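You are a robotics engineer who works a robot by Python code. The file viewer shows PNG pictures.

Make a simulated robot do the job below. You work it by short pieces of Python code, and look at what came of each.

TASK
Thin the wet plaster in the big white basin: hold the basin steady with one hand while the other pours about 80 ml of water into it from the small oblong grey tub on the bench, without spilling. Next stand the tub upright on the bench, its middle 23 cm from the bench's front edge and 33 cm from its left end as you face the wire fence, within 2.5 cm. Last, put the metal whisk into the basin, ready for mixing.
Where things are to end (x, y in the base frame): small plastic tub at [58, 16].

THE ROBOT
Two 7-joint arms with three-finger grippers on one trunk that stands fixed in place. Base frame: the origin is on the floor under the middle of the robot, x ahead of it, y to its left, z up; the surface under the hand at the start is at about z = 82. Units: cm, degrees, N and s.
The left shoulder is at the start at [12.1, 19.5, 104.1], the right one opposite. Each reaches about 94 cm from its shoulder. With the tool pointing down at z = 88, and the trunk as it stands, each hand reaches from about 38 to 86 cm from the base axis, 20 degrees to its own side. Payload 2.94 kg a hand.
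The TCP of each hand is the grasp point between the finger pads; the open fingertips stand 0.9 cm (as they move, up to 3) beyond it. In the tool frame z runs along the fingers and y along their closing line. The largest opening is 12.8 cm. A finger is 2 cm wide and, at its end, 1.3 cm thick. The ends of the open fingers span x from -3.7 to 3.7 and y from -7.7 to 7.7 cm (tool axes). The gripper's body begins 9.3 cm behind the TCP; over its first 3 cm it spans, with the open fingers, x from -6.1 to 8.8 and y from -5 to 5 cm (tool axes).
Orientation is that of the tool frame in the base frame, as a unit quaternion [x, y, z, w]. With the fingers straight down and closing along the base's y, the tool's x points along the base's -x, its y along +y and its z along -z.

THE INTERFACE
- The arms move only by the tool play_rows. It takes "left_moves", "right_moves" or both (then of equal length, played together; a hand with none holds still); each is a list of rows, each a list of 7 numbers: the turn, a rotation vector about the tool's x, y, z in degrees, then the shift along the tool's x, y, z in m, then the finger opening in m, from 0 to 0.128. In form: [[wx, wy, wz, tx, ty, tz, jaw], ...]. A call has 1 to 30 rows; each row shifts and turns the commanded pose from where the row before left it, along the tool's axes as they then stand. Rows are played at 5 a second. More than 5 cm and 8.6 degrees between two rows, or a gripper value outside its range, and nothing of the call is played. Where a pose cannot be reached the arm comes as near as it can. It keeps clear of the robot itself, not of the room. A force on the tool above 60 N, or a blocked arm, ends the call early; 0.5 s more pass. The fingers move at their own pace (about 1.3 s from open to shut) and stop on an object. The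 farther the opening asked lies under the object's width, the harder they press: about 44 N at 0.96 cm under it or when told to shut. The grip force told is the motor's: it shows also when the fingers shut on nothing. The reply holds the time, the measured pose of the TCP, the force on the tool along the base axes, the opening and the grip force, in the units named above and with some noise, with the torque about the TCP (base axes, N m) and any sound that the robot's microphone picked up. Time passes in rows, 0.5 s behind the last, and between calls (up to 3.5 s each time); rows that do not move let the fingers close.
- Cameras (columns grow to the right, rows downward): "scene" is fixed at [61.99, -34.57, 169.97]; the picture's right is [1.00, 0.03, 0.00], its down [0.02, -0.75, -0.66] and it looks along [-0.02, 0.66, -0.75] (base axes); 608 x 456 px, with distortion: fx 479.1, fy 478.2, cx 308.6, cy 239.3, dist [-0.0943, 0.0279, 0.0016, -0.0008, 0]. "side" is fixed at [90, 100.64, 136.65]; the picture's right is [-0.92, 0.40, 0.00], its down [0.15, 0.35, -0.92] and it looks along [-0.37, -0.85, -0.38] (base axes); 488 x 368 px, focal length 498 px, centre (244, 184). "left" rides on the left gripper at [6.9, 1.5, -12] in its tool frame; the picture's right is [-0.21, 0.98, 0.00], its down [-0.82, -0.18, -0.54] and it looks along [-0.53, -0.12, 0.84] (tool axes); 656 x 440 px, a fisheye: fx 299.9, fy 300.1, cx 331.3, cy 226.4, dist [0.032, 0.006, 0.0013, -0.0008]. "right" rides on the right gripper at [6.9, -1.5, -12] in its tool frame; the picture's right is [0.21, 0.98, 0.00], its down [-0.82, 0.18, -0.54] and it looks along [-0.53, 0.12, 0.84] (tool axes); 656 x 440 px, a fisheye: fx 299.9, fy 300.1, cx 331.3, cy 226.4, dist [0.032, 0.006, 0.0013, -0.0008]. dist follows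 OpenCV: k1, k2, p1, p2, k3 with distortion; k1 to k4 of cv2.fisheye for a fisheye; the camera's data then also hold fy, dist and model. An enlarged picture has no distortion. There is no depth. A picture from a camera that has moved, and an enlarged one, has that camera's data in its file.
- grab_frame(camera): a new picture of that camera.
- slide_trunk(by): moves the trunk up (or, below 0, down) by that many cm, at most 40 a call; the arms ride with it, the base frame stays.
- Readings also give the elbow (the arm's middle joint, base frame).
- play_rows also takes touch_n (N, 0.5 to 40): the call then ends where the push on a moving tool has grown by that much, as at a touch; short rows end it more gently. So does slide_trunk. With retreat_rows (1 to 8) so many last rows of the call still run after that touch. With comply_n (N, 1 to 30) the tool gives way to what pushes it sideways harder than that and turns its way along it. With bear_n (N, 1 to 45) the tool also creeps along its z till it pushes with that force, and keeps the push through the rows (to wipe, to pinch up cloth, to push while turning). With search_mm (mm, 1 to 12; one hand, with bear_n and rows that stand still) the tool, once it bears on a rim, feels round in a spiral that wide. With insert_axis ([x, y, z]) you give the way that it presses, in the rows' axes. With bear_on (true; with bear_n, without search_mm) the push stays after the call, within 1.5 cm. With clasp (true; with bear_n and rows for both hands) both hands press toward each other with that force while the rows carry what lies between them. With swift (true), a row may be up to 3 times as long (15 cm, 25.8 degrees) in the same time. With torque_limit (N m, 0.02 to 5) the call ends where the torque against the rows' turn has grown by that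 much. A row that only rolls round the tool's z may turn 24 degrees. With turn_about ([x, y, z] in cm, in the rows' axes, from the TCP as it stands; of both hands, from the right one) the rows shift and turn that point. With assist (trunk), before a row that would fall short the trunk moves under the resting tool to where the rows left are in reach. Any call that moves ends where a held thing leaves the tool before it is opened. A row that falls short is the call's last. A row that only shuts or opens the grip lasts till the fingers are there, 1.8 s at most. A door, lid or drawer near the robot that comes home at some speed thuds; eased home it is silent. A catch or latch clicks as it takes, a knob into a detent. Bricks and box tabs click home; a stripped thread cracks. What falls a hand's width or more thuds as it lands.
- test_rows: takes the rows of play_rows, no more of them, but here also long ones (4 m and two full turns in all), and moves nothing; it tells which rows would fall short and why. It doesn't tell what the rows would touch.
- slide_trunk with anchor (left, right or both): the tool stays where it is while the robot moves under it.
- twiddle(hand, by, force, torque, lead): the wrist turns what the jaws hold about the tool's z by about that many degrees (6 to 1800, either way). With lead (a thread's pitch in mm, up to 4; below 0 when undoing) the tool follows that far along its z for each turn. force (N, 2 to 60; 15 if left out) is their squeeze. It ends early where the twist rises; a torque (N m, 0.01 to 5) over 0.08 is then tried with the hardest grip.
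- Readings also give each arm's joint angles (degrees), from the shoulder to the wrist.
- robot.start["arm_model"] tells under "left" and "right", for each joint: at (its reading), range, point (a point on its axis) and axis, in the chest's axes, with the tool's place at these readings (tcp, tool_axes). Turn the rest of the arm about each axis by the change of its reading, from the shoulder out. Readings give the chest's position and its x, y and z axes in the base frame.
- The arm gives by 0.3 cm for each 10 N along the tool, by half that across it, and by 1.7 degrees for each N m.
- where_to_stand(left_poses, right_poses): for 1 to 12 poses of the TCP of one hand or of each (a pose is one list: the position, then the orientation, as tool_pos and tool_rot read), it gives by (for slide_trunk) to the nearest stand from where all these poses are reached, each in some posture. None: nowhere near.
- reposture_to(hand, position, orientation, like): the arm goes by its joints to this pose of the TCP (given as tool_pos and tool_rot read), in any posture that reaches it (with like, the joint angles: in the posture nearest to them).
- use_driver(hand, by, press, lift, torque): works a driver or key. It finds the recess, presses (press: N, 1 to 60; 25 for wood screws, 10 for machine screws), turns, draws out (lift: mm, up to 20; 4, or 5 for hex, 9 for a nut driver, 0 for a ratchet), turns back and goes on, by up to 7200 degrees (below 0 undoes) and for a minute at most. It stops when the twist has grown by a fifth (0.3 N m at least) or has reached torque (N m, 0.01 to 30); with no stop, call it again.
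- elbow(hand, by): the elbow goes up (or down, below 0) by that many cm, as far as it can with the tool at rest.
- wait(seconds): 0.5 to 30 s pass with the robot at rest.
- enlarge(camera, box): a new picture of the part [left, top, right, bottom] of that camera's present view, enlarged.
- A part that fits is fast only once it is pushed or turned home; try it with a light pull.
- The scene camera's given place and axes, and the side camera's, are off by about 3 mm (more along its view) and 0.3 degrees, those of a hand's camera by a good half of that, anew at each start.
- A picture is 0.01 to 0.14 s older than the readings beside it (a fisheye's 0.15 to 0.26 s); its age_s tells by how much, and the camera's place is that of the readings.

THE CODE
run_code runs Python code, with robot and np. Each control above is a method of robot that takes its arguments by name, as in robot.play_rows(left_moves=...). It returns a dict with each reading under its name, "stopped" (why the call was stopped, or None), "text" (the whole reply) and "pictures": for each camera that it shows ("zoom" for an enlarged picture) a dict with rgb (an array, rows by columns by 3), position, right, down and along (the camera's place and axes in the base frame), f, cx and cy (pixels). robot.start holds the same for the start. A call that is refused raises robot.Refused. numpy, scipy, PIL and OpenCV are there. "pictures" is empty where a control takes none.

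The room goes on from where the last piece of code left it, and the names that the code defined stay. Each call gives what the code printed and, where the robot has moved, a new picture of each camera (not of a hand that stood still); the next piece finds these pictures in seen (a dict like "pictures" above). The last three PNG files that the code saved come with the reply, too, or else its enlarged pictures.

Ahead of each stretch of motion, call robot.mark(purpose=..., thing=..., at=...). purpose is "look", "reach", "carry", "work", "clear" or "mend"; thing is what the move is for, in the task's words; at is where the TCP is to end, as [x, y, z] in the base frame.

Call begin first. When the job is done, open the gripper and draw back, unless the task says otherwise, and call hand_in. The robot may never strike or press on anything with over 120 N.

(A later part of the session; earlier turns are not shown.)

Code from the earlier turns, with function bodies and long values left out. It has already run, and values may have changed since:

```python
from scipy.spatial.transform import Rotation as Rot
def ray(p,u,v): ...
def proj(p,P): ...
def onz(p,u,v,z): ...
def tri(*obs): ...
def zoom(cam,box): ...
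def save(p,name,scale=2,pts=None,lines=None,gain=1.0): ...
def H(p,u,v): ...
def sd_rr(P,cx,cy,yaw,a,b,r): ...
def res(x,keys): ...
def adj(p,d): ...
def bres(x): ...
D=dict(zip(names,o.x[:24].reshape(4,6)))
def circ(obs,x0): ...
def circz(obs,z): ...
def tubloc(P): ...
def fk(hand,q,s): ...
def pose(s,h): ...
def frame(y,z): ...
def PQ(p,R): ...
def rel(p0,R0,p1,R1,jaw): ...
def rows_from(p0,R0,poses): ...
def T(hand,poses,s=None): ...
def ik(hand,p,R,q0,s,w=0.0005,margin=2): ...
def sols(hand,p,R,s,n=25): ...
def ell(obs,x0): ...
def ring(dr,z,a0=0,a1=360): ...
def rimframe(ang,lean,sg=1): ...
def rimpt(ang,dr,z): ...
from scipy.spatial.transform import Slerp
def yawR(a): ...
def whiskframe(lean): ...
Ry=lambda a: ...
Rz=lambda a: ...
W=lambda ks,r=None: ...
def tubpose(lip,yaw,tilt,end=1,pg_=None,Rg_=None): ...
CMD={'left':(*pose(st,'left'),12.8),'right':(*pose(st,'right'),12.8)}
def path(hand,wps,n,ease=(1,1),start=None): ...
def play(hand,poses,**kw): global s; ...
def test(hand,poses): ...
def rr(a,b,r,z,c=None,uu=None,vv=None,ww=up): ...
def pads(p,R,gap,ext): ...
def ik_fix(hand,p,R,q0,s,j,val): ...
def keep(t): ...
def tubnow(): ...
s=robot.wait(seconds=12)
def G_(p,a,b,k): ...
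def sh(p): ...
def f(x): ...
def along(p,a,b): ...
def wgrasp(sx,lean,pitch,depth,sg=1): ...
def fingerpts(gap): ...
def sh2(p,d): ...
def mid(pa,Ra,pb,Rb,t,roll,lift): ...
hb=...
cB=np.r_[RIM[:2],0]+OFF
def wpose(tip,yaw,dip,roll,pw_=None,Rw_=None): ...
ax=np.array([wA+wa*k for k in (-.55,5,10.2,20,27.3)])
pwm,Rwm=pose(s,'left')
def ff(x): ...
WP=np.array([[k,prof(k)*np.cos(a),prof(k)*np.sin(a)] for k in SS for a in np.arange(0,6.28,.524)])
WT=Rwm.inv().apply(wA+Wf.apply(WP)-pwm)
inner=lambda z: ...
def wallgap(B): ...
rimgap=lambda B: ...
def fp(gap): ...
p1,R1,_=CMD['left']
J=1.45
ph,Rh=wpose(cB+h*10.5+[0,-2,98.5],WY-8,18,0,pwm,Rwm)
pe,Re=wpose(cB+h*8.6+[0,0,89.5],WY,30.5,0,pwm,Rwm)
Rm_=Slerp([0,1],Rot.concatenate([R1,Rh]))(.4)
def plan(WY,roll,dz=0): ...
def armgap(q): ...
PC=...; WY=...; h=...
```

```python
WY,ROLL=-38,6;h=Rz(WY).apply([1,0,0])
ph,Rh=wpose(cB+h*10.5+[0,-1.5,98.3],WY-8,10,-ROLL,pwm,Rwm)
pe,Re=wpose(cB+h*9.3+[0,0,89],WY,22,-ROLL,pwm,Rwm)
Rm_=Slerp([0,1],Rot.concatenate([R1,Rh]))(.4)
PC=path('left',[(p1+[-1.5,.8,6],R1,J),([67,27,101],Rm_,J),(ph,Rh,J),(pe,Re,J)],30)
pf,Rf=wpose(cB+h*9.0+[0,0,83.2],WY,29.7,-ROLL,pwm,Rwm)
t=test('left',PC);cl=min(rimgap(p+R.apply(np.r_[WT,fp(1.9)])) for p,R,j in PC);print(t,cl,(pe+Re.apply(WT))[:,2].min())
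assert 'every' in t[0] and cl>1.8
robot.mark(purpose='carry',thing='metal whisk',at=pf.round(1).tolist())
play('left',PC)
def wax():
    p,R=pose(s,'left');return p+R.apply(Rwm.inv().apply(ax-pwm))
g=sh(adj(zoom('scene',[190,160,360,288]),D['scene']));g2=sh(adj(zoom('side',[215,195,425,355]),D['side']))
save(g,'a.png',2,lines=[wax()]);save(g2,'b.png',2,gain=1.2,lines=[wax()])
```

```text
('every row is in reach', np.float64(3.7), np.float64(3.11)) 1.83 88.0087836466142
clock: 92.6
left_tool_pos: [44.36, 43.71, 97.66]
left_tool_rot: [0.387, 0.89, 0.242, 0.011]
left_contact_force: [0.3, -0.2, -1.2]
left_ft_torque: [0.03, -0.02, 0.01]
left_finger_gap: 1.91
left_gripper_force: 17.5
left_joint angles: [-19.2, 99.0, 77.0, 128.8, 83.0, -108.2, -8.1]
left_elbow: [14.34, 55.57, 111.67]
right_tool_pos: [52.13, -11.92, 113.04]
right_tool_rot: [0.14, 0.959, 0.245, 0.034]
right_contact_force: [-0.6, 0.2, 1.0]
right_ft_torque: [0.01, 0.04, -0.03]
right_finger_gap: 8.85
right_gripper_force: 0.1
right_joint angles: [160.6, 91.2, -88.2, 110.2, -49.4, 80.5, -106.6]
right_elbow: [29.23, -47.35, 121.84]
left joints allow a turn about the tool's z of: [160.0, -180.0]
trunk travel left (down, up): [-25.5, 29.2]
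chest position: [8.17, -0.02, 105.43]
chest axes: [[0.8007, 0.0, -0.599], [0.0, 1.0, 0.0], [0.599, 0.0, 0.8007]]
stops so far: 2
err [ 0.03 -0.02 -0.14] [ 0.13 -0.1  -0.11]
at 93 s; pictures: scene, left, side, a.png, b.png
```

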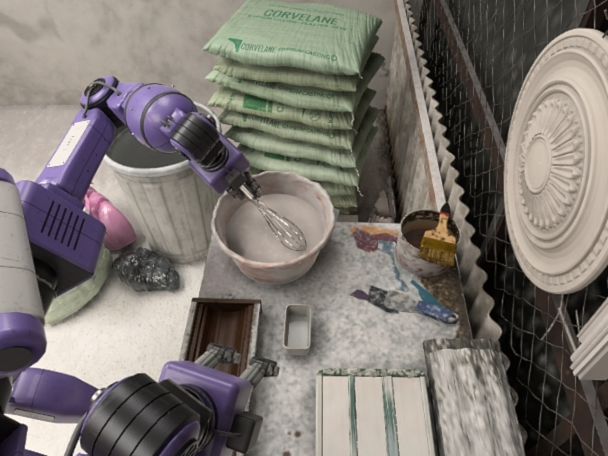

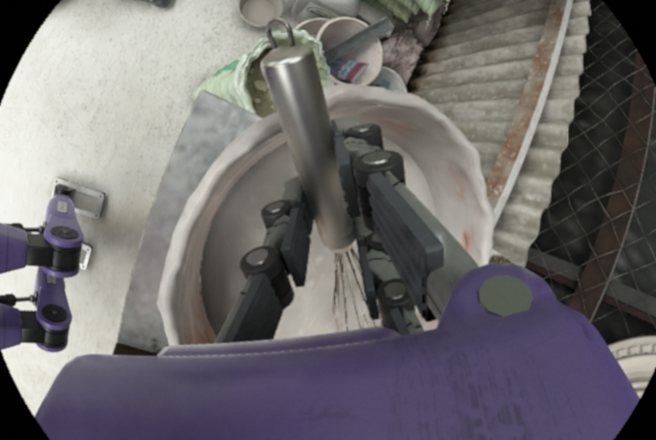

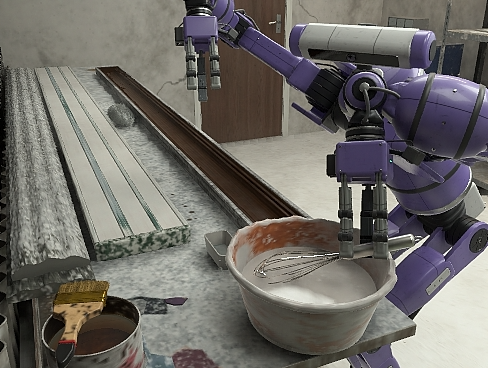

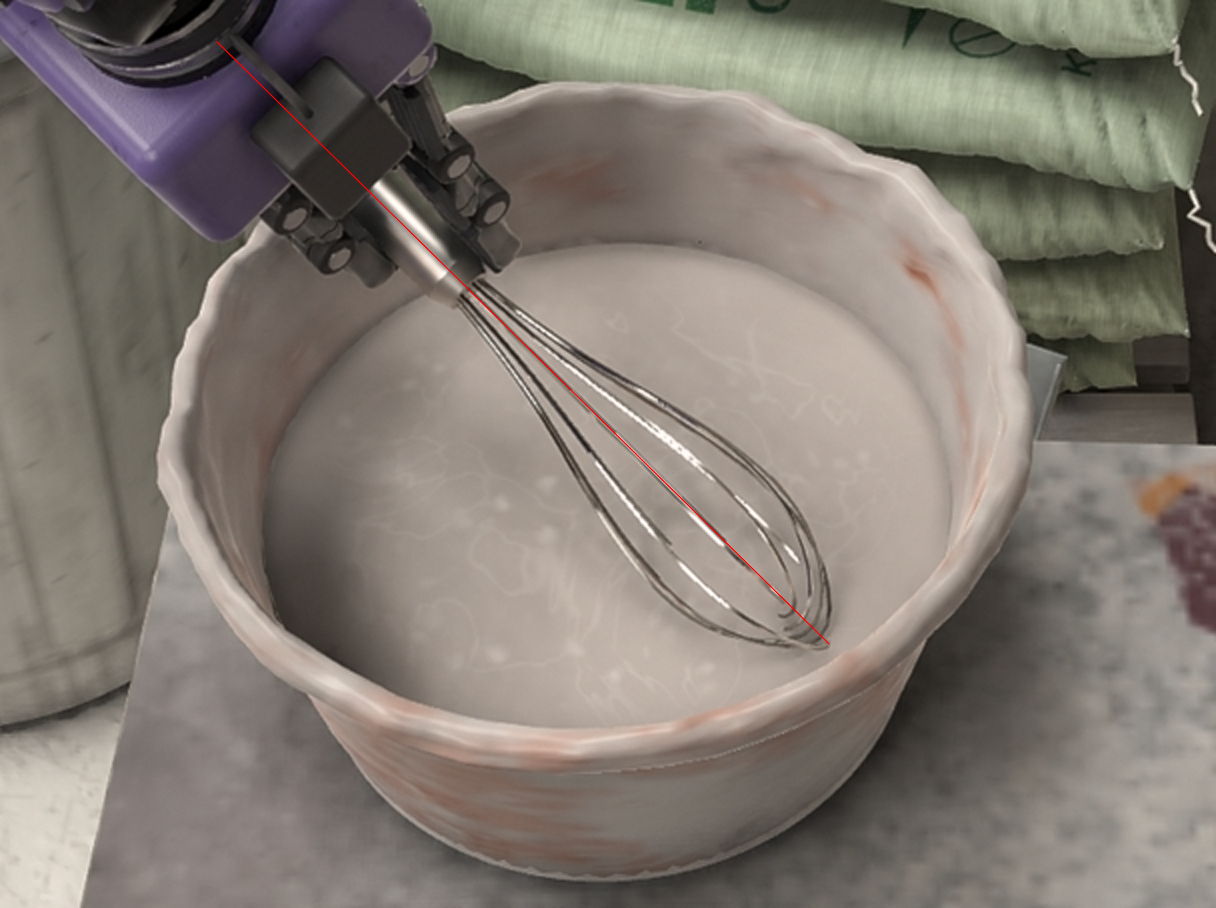

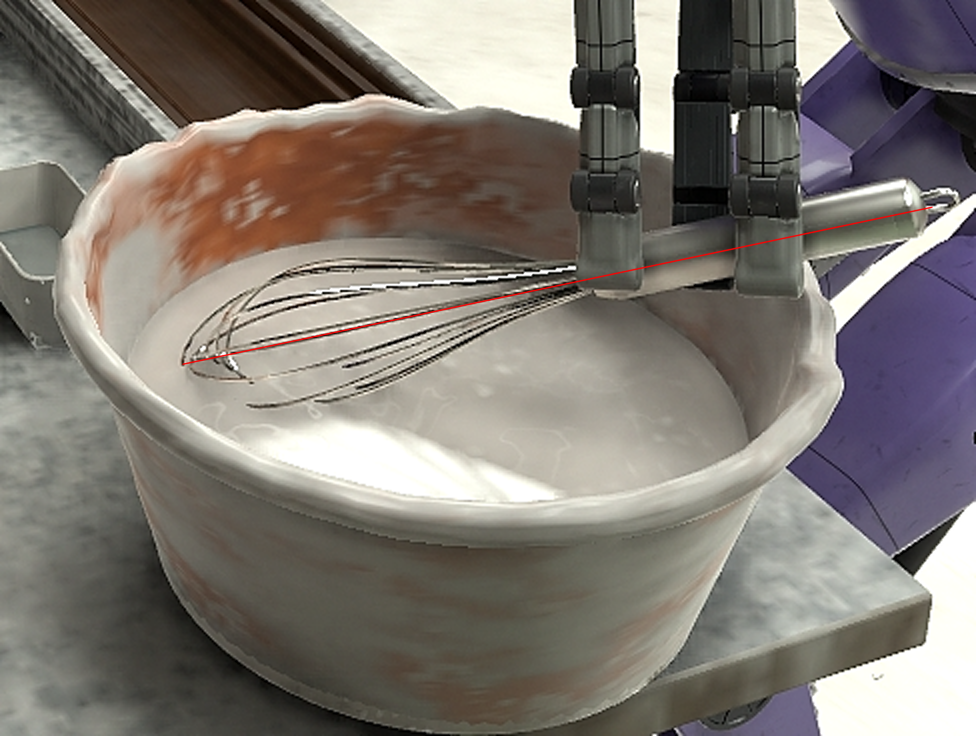

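```python
pf,Rf=wpose(cB+h*9.1+[0,0,83.2],WY,29.5,-ROLL,pwm,Rwm)
B=pf+Rf.apply(WT);F=pf+Rf.apply(np.r_[fp(1.9),fp(3.2)]);print(rimgap(B),wallgap(B[WP[:,0]>15]),B[:,2].min().round(2),rimgap(F),wallgap(F),F[:,2].min().round(1))
P=path('left',[(pf,Rf,J)],11)
t=test('left',P);print(t);assert 'every' in t[0]
play('left',P,touch_n=2.5)
g=sh(adj(zoom('scene',[190,160,360,288]),D['scene']));g2=sh(adj(zoom('side',[310,215,430,305]),D['side']))
save(g,'a.png',1.5,lines=[wax()]);save(g2,'b.png',2,gain=1.3,lines=[wax()])
```

```text
0.26 0.42 82.6 1.1 0.76 90.4
('every row is in reach', np.float64(0.87), np.float64(0.42))
clock: 95.3
left_tool_pos: [45.15, 43.14, 94.19]
left_tool_rot: [0.397, 0.88, 0.258, -0.046]
left_contact_force: [1.1, 1.6, 1.9]
left_ft_torque: [-0.13, -0.29, 0.11]
left_finger_gap: 1.91
left_gripper_force: 17.1
left_joint angles: [-22.5, 105.1, 71.3, 128.1, 80.7, -107.1, -4.7]
left_elbow: [17.74, 54.21, 113.31]
right_tool_pos: [52.11, -11.92, 113.04]
right_tool_rot: [0.14, 0.959, 0.245, 0.034]
right_contact_force: [0.5, 0.1, -0.1]
right_ft_torque: [0.0, -0.01, 0.03]
right_finger_gap: 8.85
right_gripper_force: 0.0
right_joint angles: [160.6, 91.2, -88.1, 110.2, -49.4, 80.5, -106.6]
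right_elbow: [29.23, -47.35, 121.84]
left joints allow a turn about the tool's z of: [160.0, -170.0]
trunk travel left (down, up): [-25.5, 29.2]
chest position: [8.16, -0.02, 105.44]
chest axes: [[0.8008, 0.0, -0.5989], [0.0, 1.0, 0.0], [0.5989, 0.0, 0.8008]]
stops so far: 2
err [-0.05  0.09 -0.13] [-0.04 -0.63 -0.01]
at 95 s; pictures: scene, left, side, a.png, b.png
```

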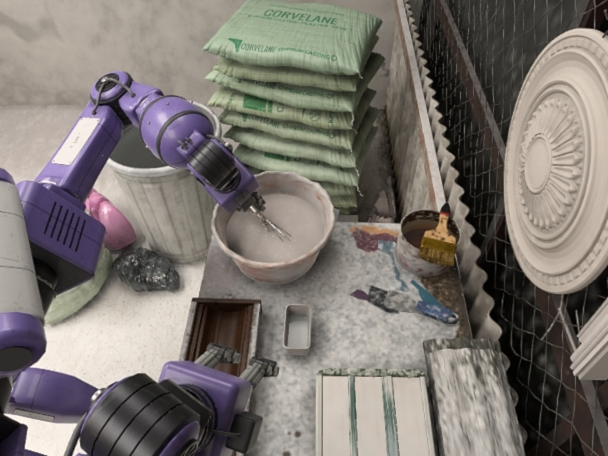

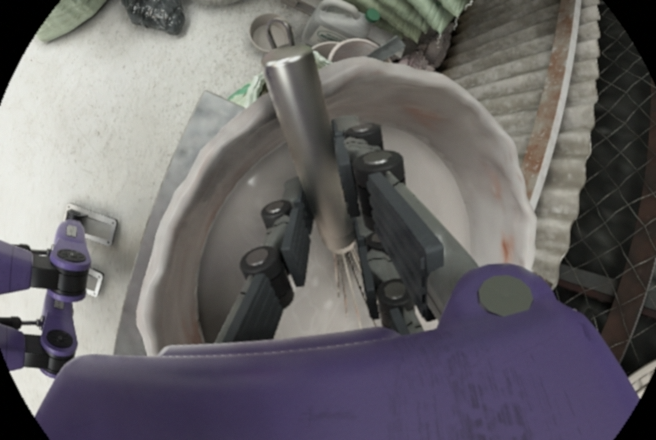

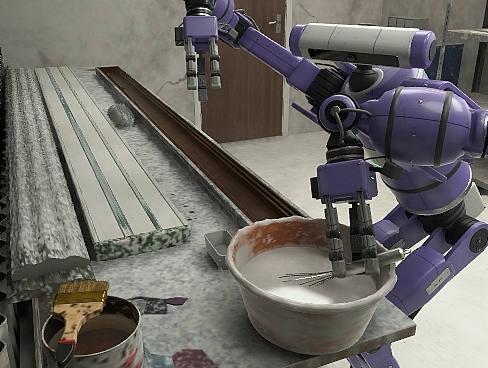

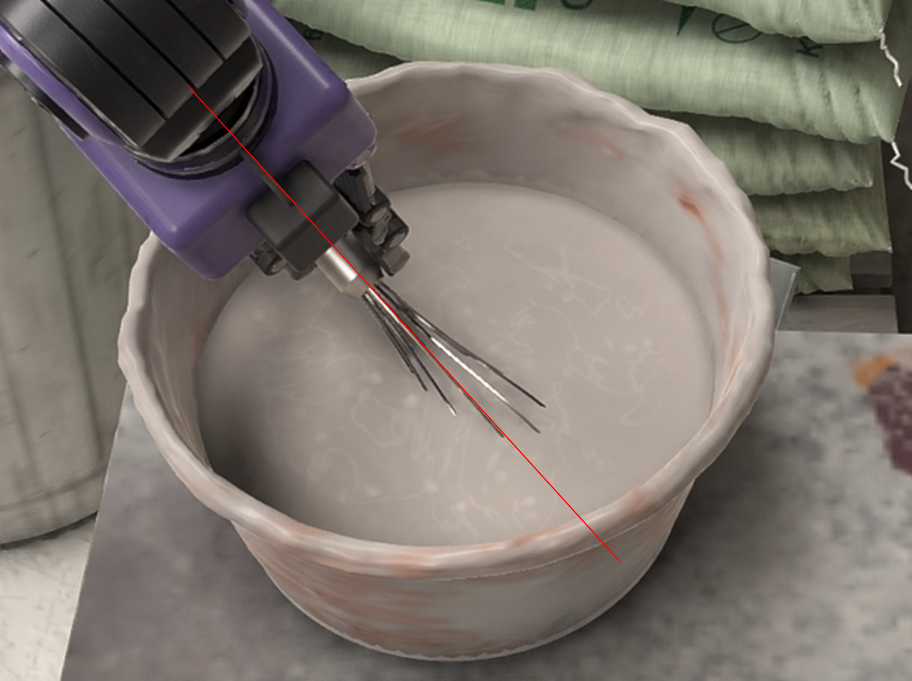

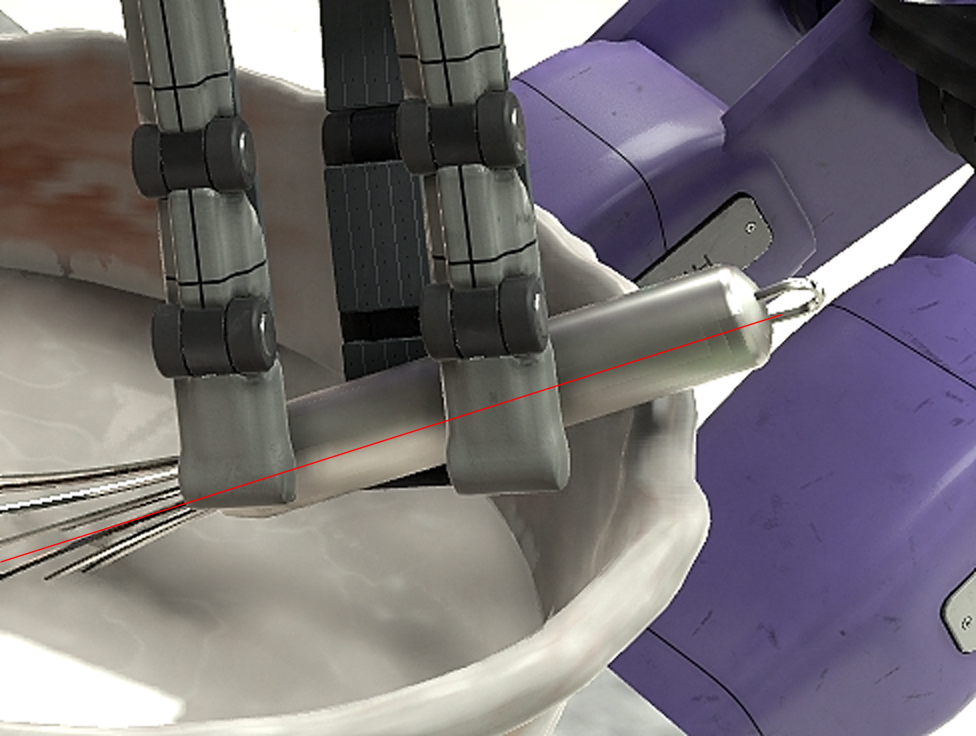

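```python
p,R,_=CMD['left']
tgt=np.array([46,49,111.]);Rt2=Rot.from_rotvec(np.radians([0,-20,0]))*R
robot.mark(purpose='clear',thing='metal whisk',at=tgt.tolist())
play('left',[(p,R,2.3),(p,R,3.4)])
g2=sh(adj(zoom('side',[310,215,430,305]),D['side']));save(g2,'b.png',2,gain=1.3,lines=[wax()])
PD=path('left',[(p-R.apply([0,0,4.5]),Rot.from_rotvec(np.radians([0,-3,0]))*R,3.8),(tgt,Rt2,9)],14)
print(test('left',PD))
```

```text
clock: 96.8
left_tool_pos: [45.17, 42.97, 94.27]
left_tool_rot: [0.397, 0.88, 0.257, -0.051]
left_contact_force: [-0.5, -0.7, 0.1]
left_mean force: [0.19, 0.49, 0.52]
left_ft_torque: [0.01, 0.0, -0.01]
left_finger_gap: 3.37
left_gripper_force: 0.0
left_joint angles: [-22.6, 105.4, 71.1, 127.8, 81.1, -107.4, -4.6]
left_elbow: [17.7, 54.39, 113.49]
right_tool_pos: [52.1, -11.92, 113.05]
right_tool_rot: [0.14, 0.959, 0.245, 0.034]
right_contact_force: [0.5, 0.7, 0.2]
right_mean force: [0.18, -0.09, -0.13]
right_ft_torque: [-0.01, -0.02, 0.03]
right_finger_gap: 8.85
right_gripper_force: 0.1
right_joint angles: [160.6, 91.2, -88.1, 110.2, -49.4, 80.5, -106.5]
right_elbow: [29.23, -47.35, 121.84]
left joints allow a turn about the tool's z of: [160.0, -170.0]
trunk travel left (down, up): [-25.5, 29.2]
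chest position: [8.14, -0.02, 105.43]
chest axes: [[0.8009, 0.0, -0.5988], [0.0, 1.0, 0.0], [0.5988, 0.0, 0.8009]]
stops so far: 2
err [-0.03 -0.08 -0.05] [ 0.09 -0.08  0.14]
('every row is in reach', np.float64(2.21), np.float64(2.09))
at 98 s; pictures: scene, left, side, b.png
```

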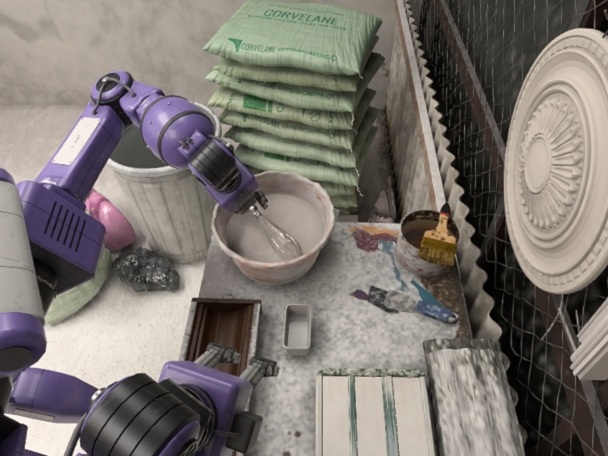

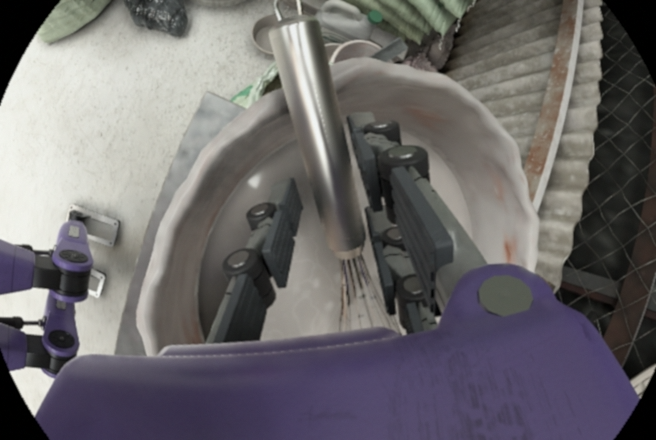

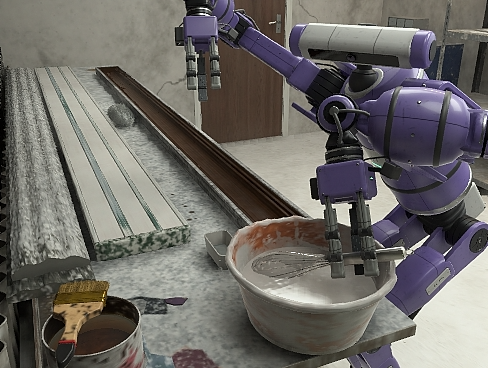

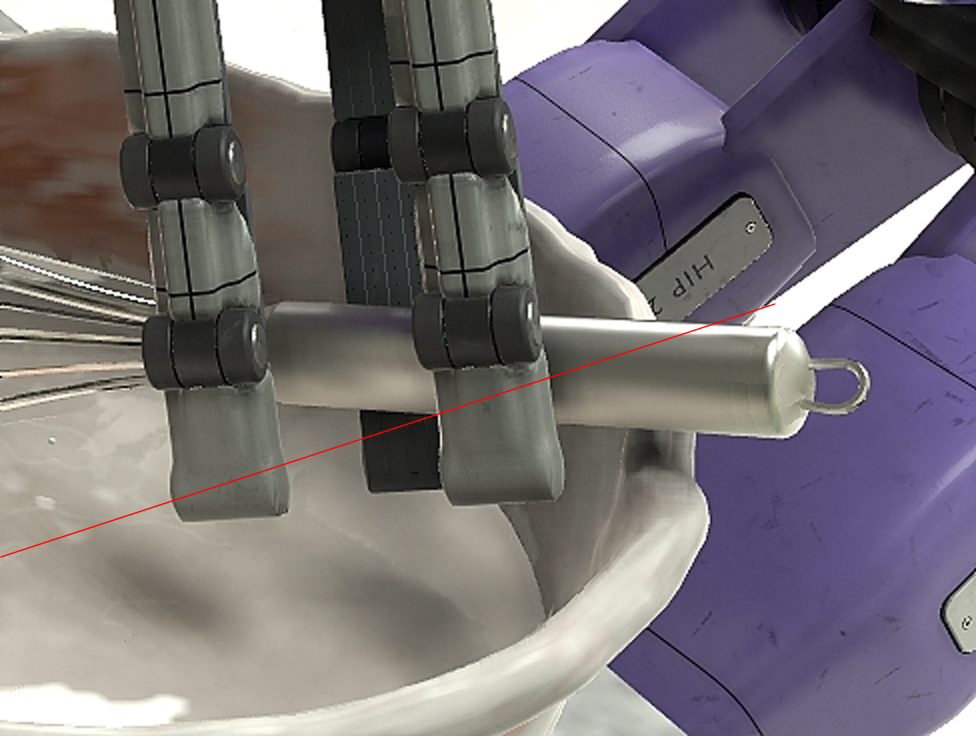

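```python
ga=sh(adj(zoom('scene',[220,180,340,270]),D['scene']));gb=sh(adj(zoom('side',[220,195,425,350]),D['side']));gc=zoom('left',[200,0,460,330])
save(ga,'a.png',2);save(gb,'b.png',2.5,gain=1.3);save(gc,'c.png',2,gain=1.4)
```

```text
at 100 s; pictures: a.png, b.png, c.png
```

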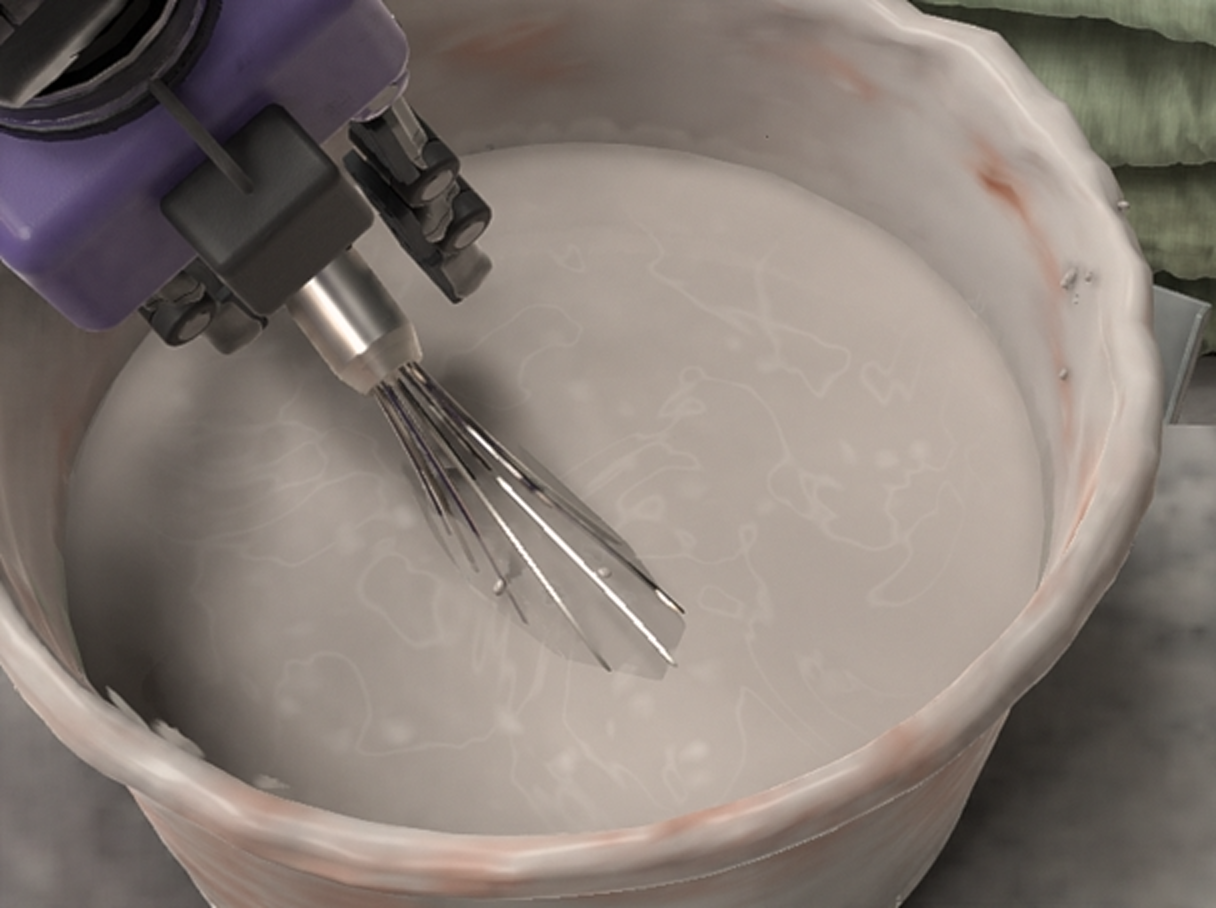

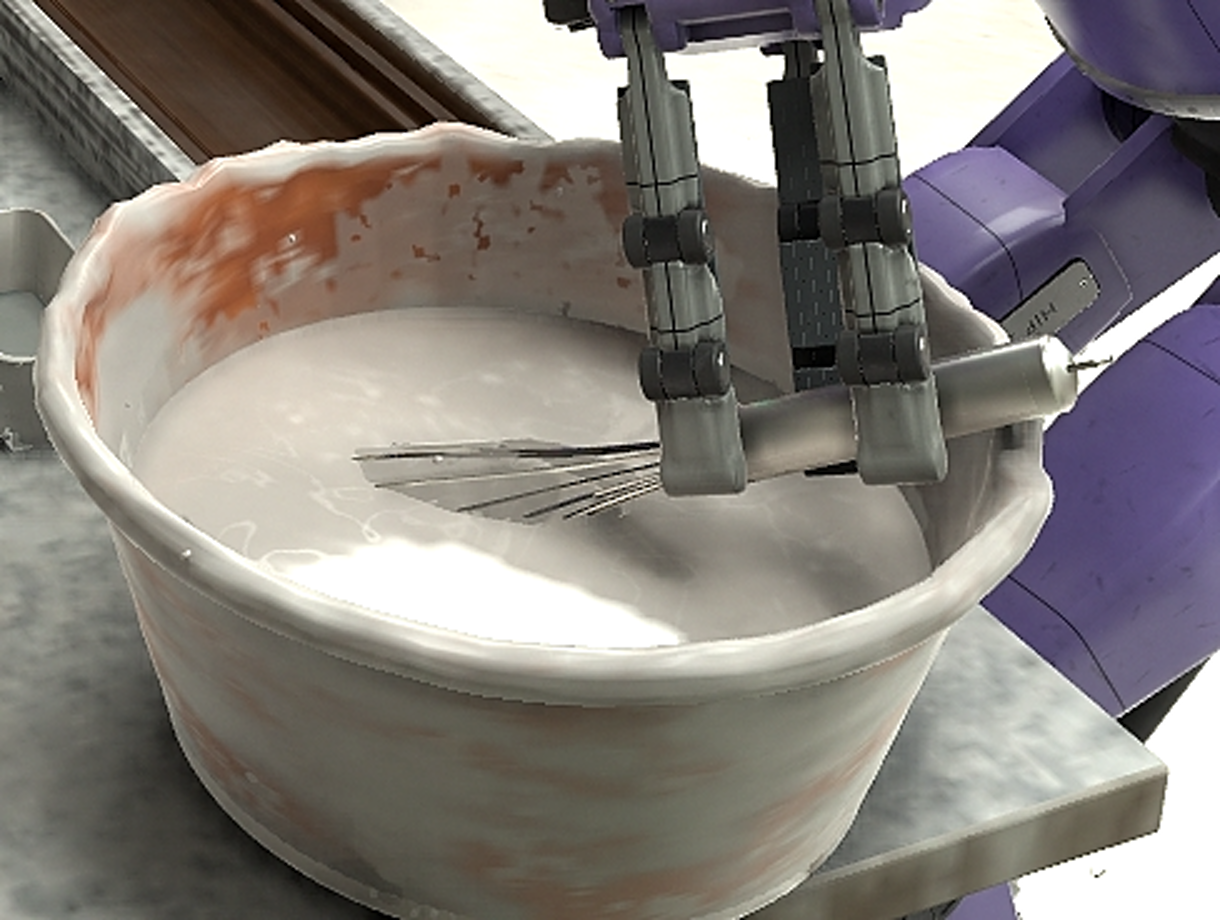

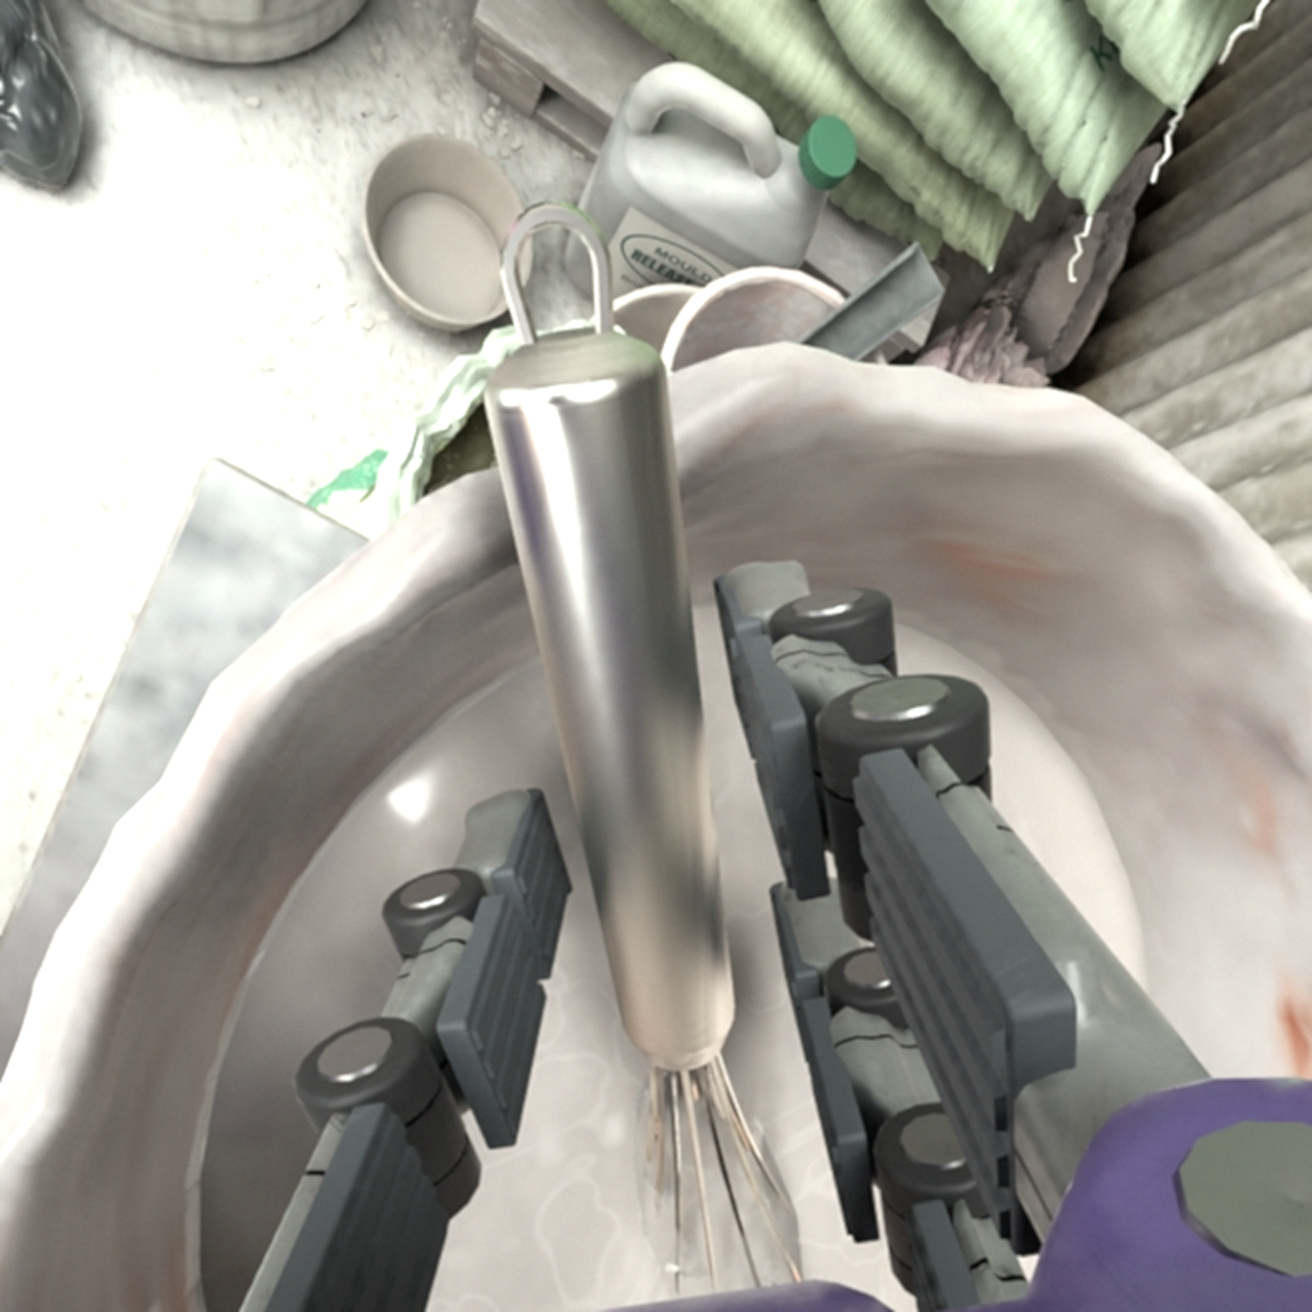

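```python
ga2=sh(adj(zoom('scene',[220,180,340,270]),D['scene']));gb2=sh(adj(zoom('side',[220,195,425,350]),D['side']))
save(ga2,'a.png',2);save(gb2,'b.png',2.5,gain=1.3)
```

```text
at 100 s; pictures: a.png, b.png
```

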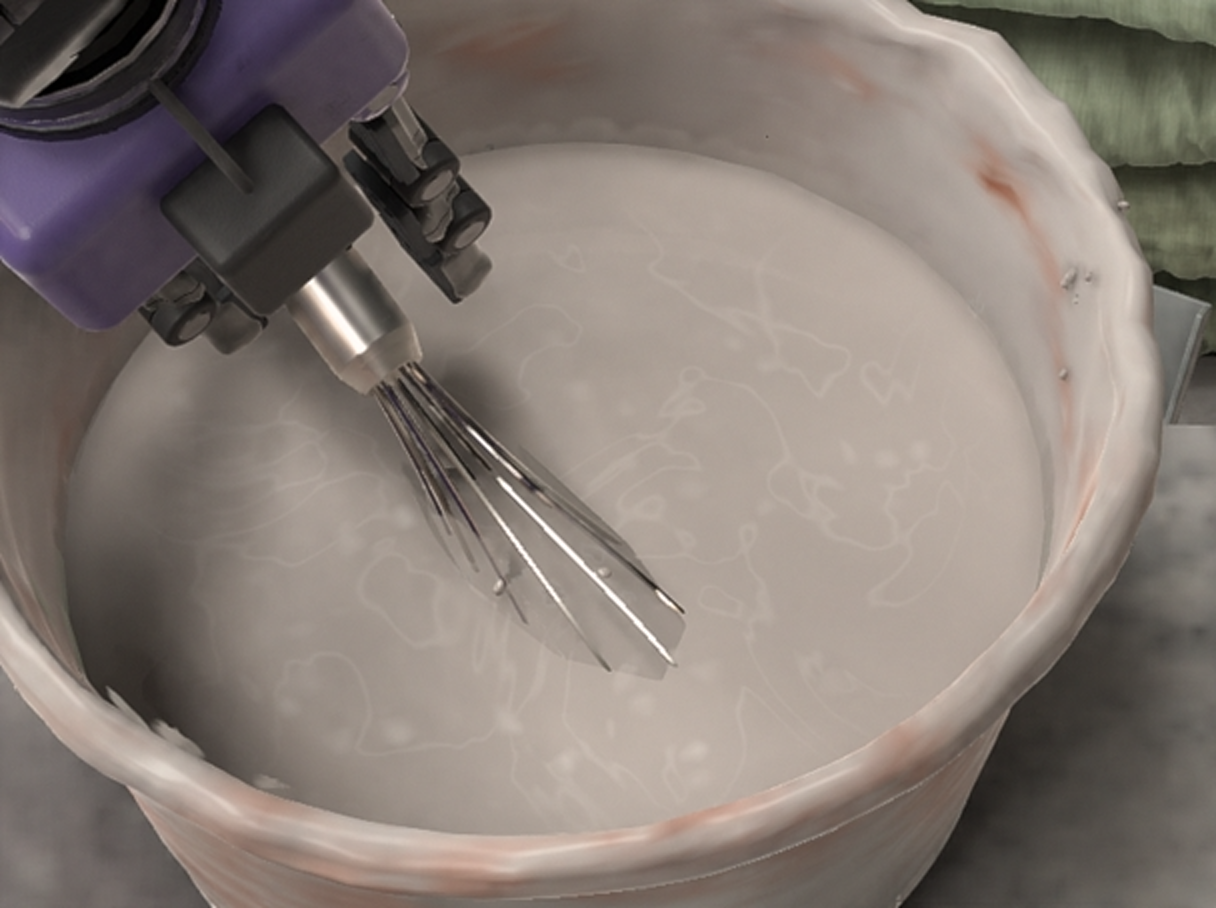

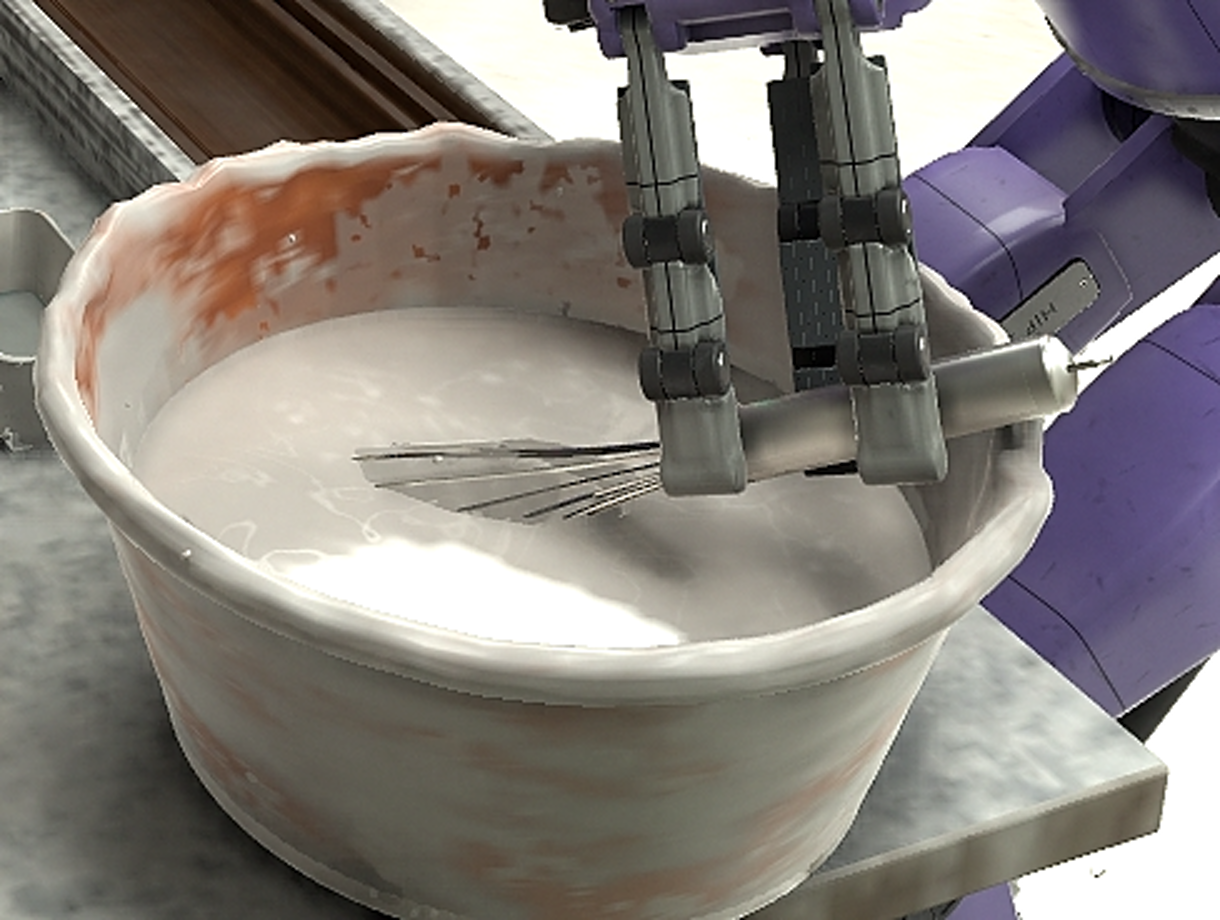

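```python
p,R,_=CMD['left']
PD=path('left',[(p-R.apply([0,0,4.5]),Rot.from_rotvec(np.radians([0,-2,0]))*R,4.2),(tgt,Rt2,12)],15)
t=test('left',PD);print(t);assert 'every' in t[0]
robot.mark(purpose='clear',thing='metal whisk',at=tgt.tolist())
play('left',PD)
fa=sh(adj(zoom('scene',[190,160,440,365]),D['scene']));fb=sh(adj(zoom('side',[190,195,425,368]),D['side']));fc=sh(adj(zoom('scene',[248,285,349,361]),D['scene']))
save(fa,'a.png',2);save(fb,'b.png',2.5,gain=1.3)
save(fc,'c.png',2,gain=1.2,lines=[rr(2.6,5.05,1.09,0,np.array([58.3,15.7,85.88]),np.array([0,1.,0]),np.array([1.,0,0]))])
```

```text
('every row is in reach', np.float64(2.35), np.float64(1.95))
clock: 101.6
left_tool_pos: [44.51, 40.98, 100.67]
left_tool_rot: [0.388, 0.881, 0.271, -0.018]
left_contact_force: [-0.6, 0.1, 0.4]
left_ft_torque: [0.04, -0.04, 0.02]
left_finger_gap: 6.45
left_gripper_force: 0.1
left_joint angles: [-15.4, 106.6, 76.5, 128.4, 86.4, -114.7, -2.9]
left_elbow: [18.16, 53.56, 114.02]
right_tool_pos: [52.12, -11.92, 113.04]
right_tool_rot: [0.14, 0.959, 0.245, 0.034]
right_contact_force: [-0.1, 0.6, -0.7]
right_ft_torque: [-0.01, -0.01, -0.01]
right_finger_gap: 8.85
right_gripper_force: 0.0
right_joint angles: [160.6, 91.2, -88.1, 110.2, -49.4, 80.5, -106.5]
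right_elbow: [29.23, -47.35, 121.84]
left joints allow a turn about the tool's z of: [160.0, -170.0]
trunk travel left (down, up): [-25.4, 29.3]
chest position: [8.16, -0.02, 105.43]
chest axes: [[0.8008, 0.0, -0.599], [0.0, 1.0, 0.0], [0.599, 0.0, 0.8008]]
stops so far: 3
stopped in row 8 (right hand): the arm was blocked (arm near the robot's body); the commanded pose is now the measured one
err [ -1.49  -8.02 -10.33] [1.000e-02 1.568e+01 5.000e-02]
at 102 s; pictures: scene, left, side, a.png, b.png, c.png
```

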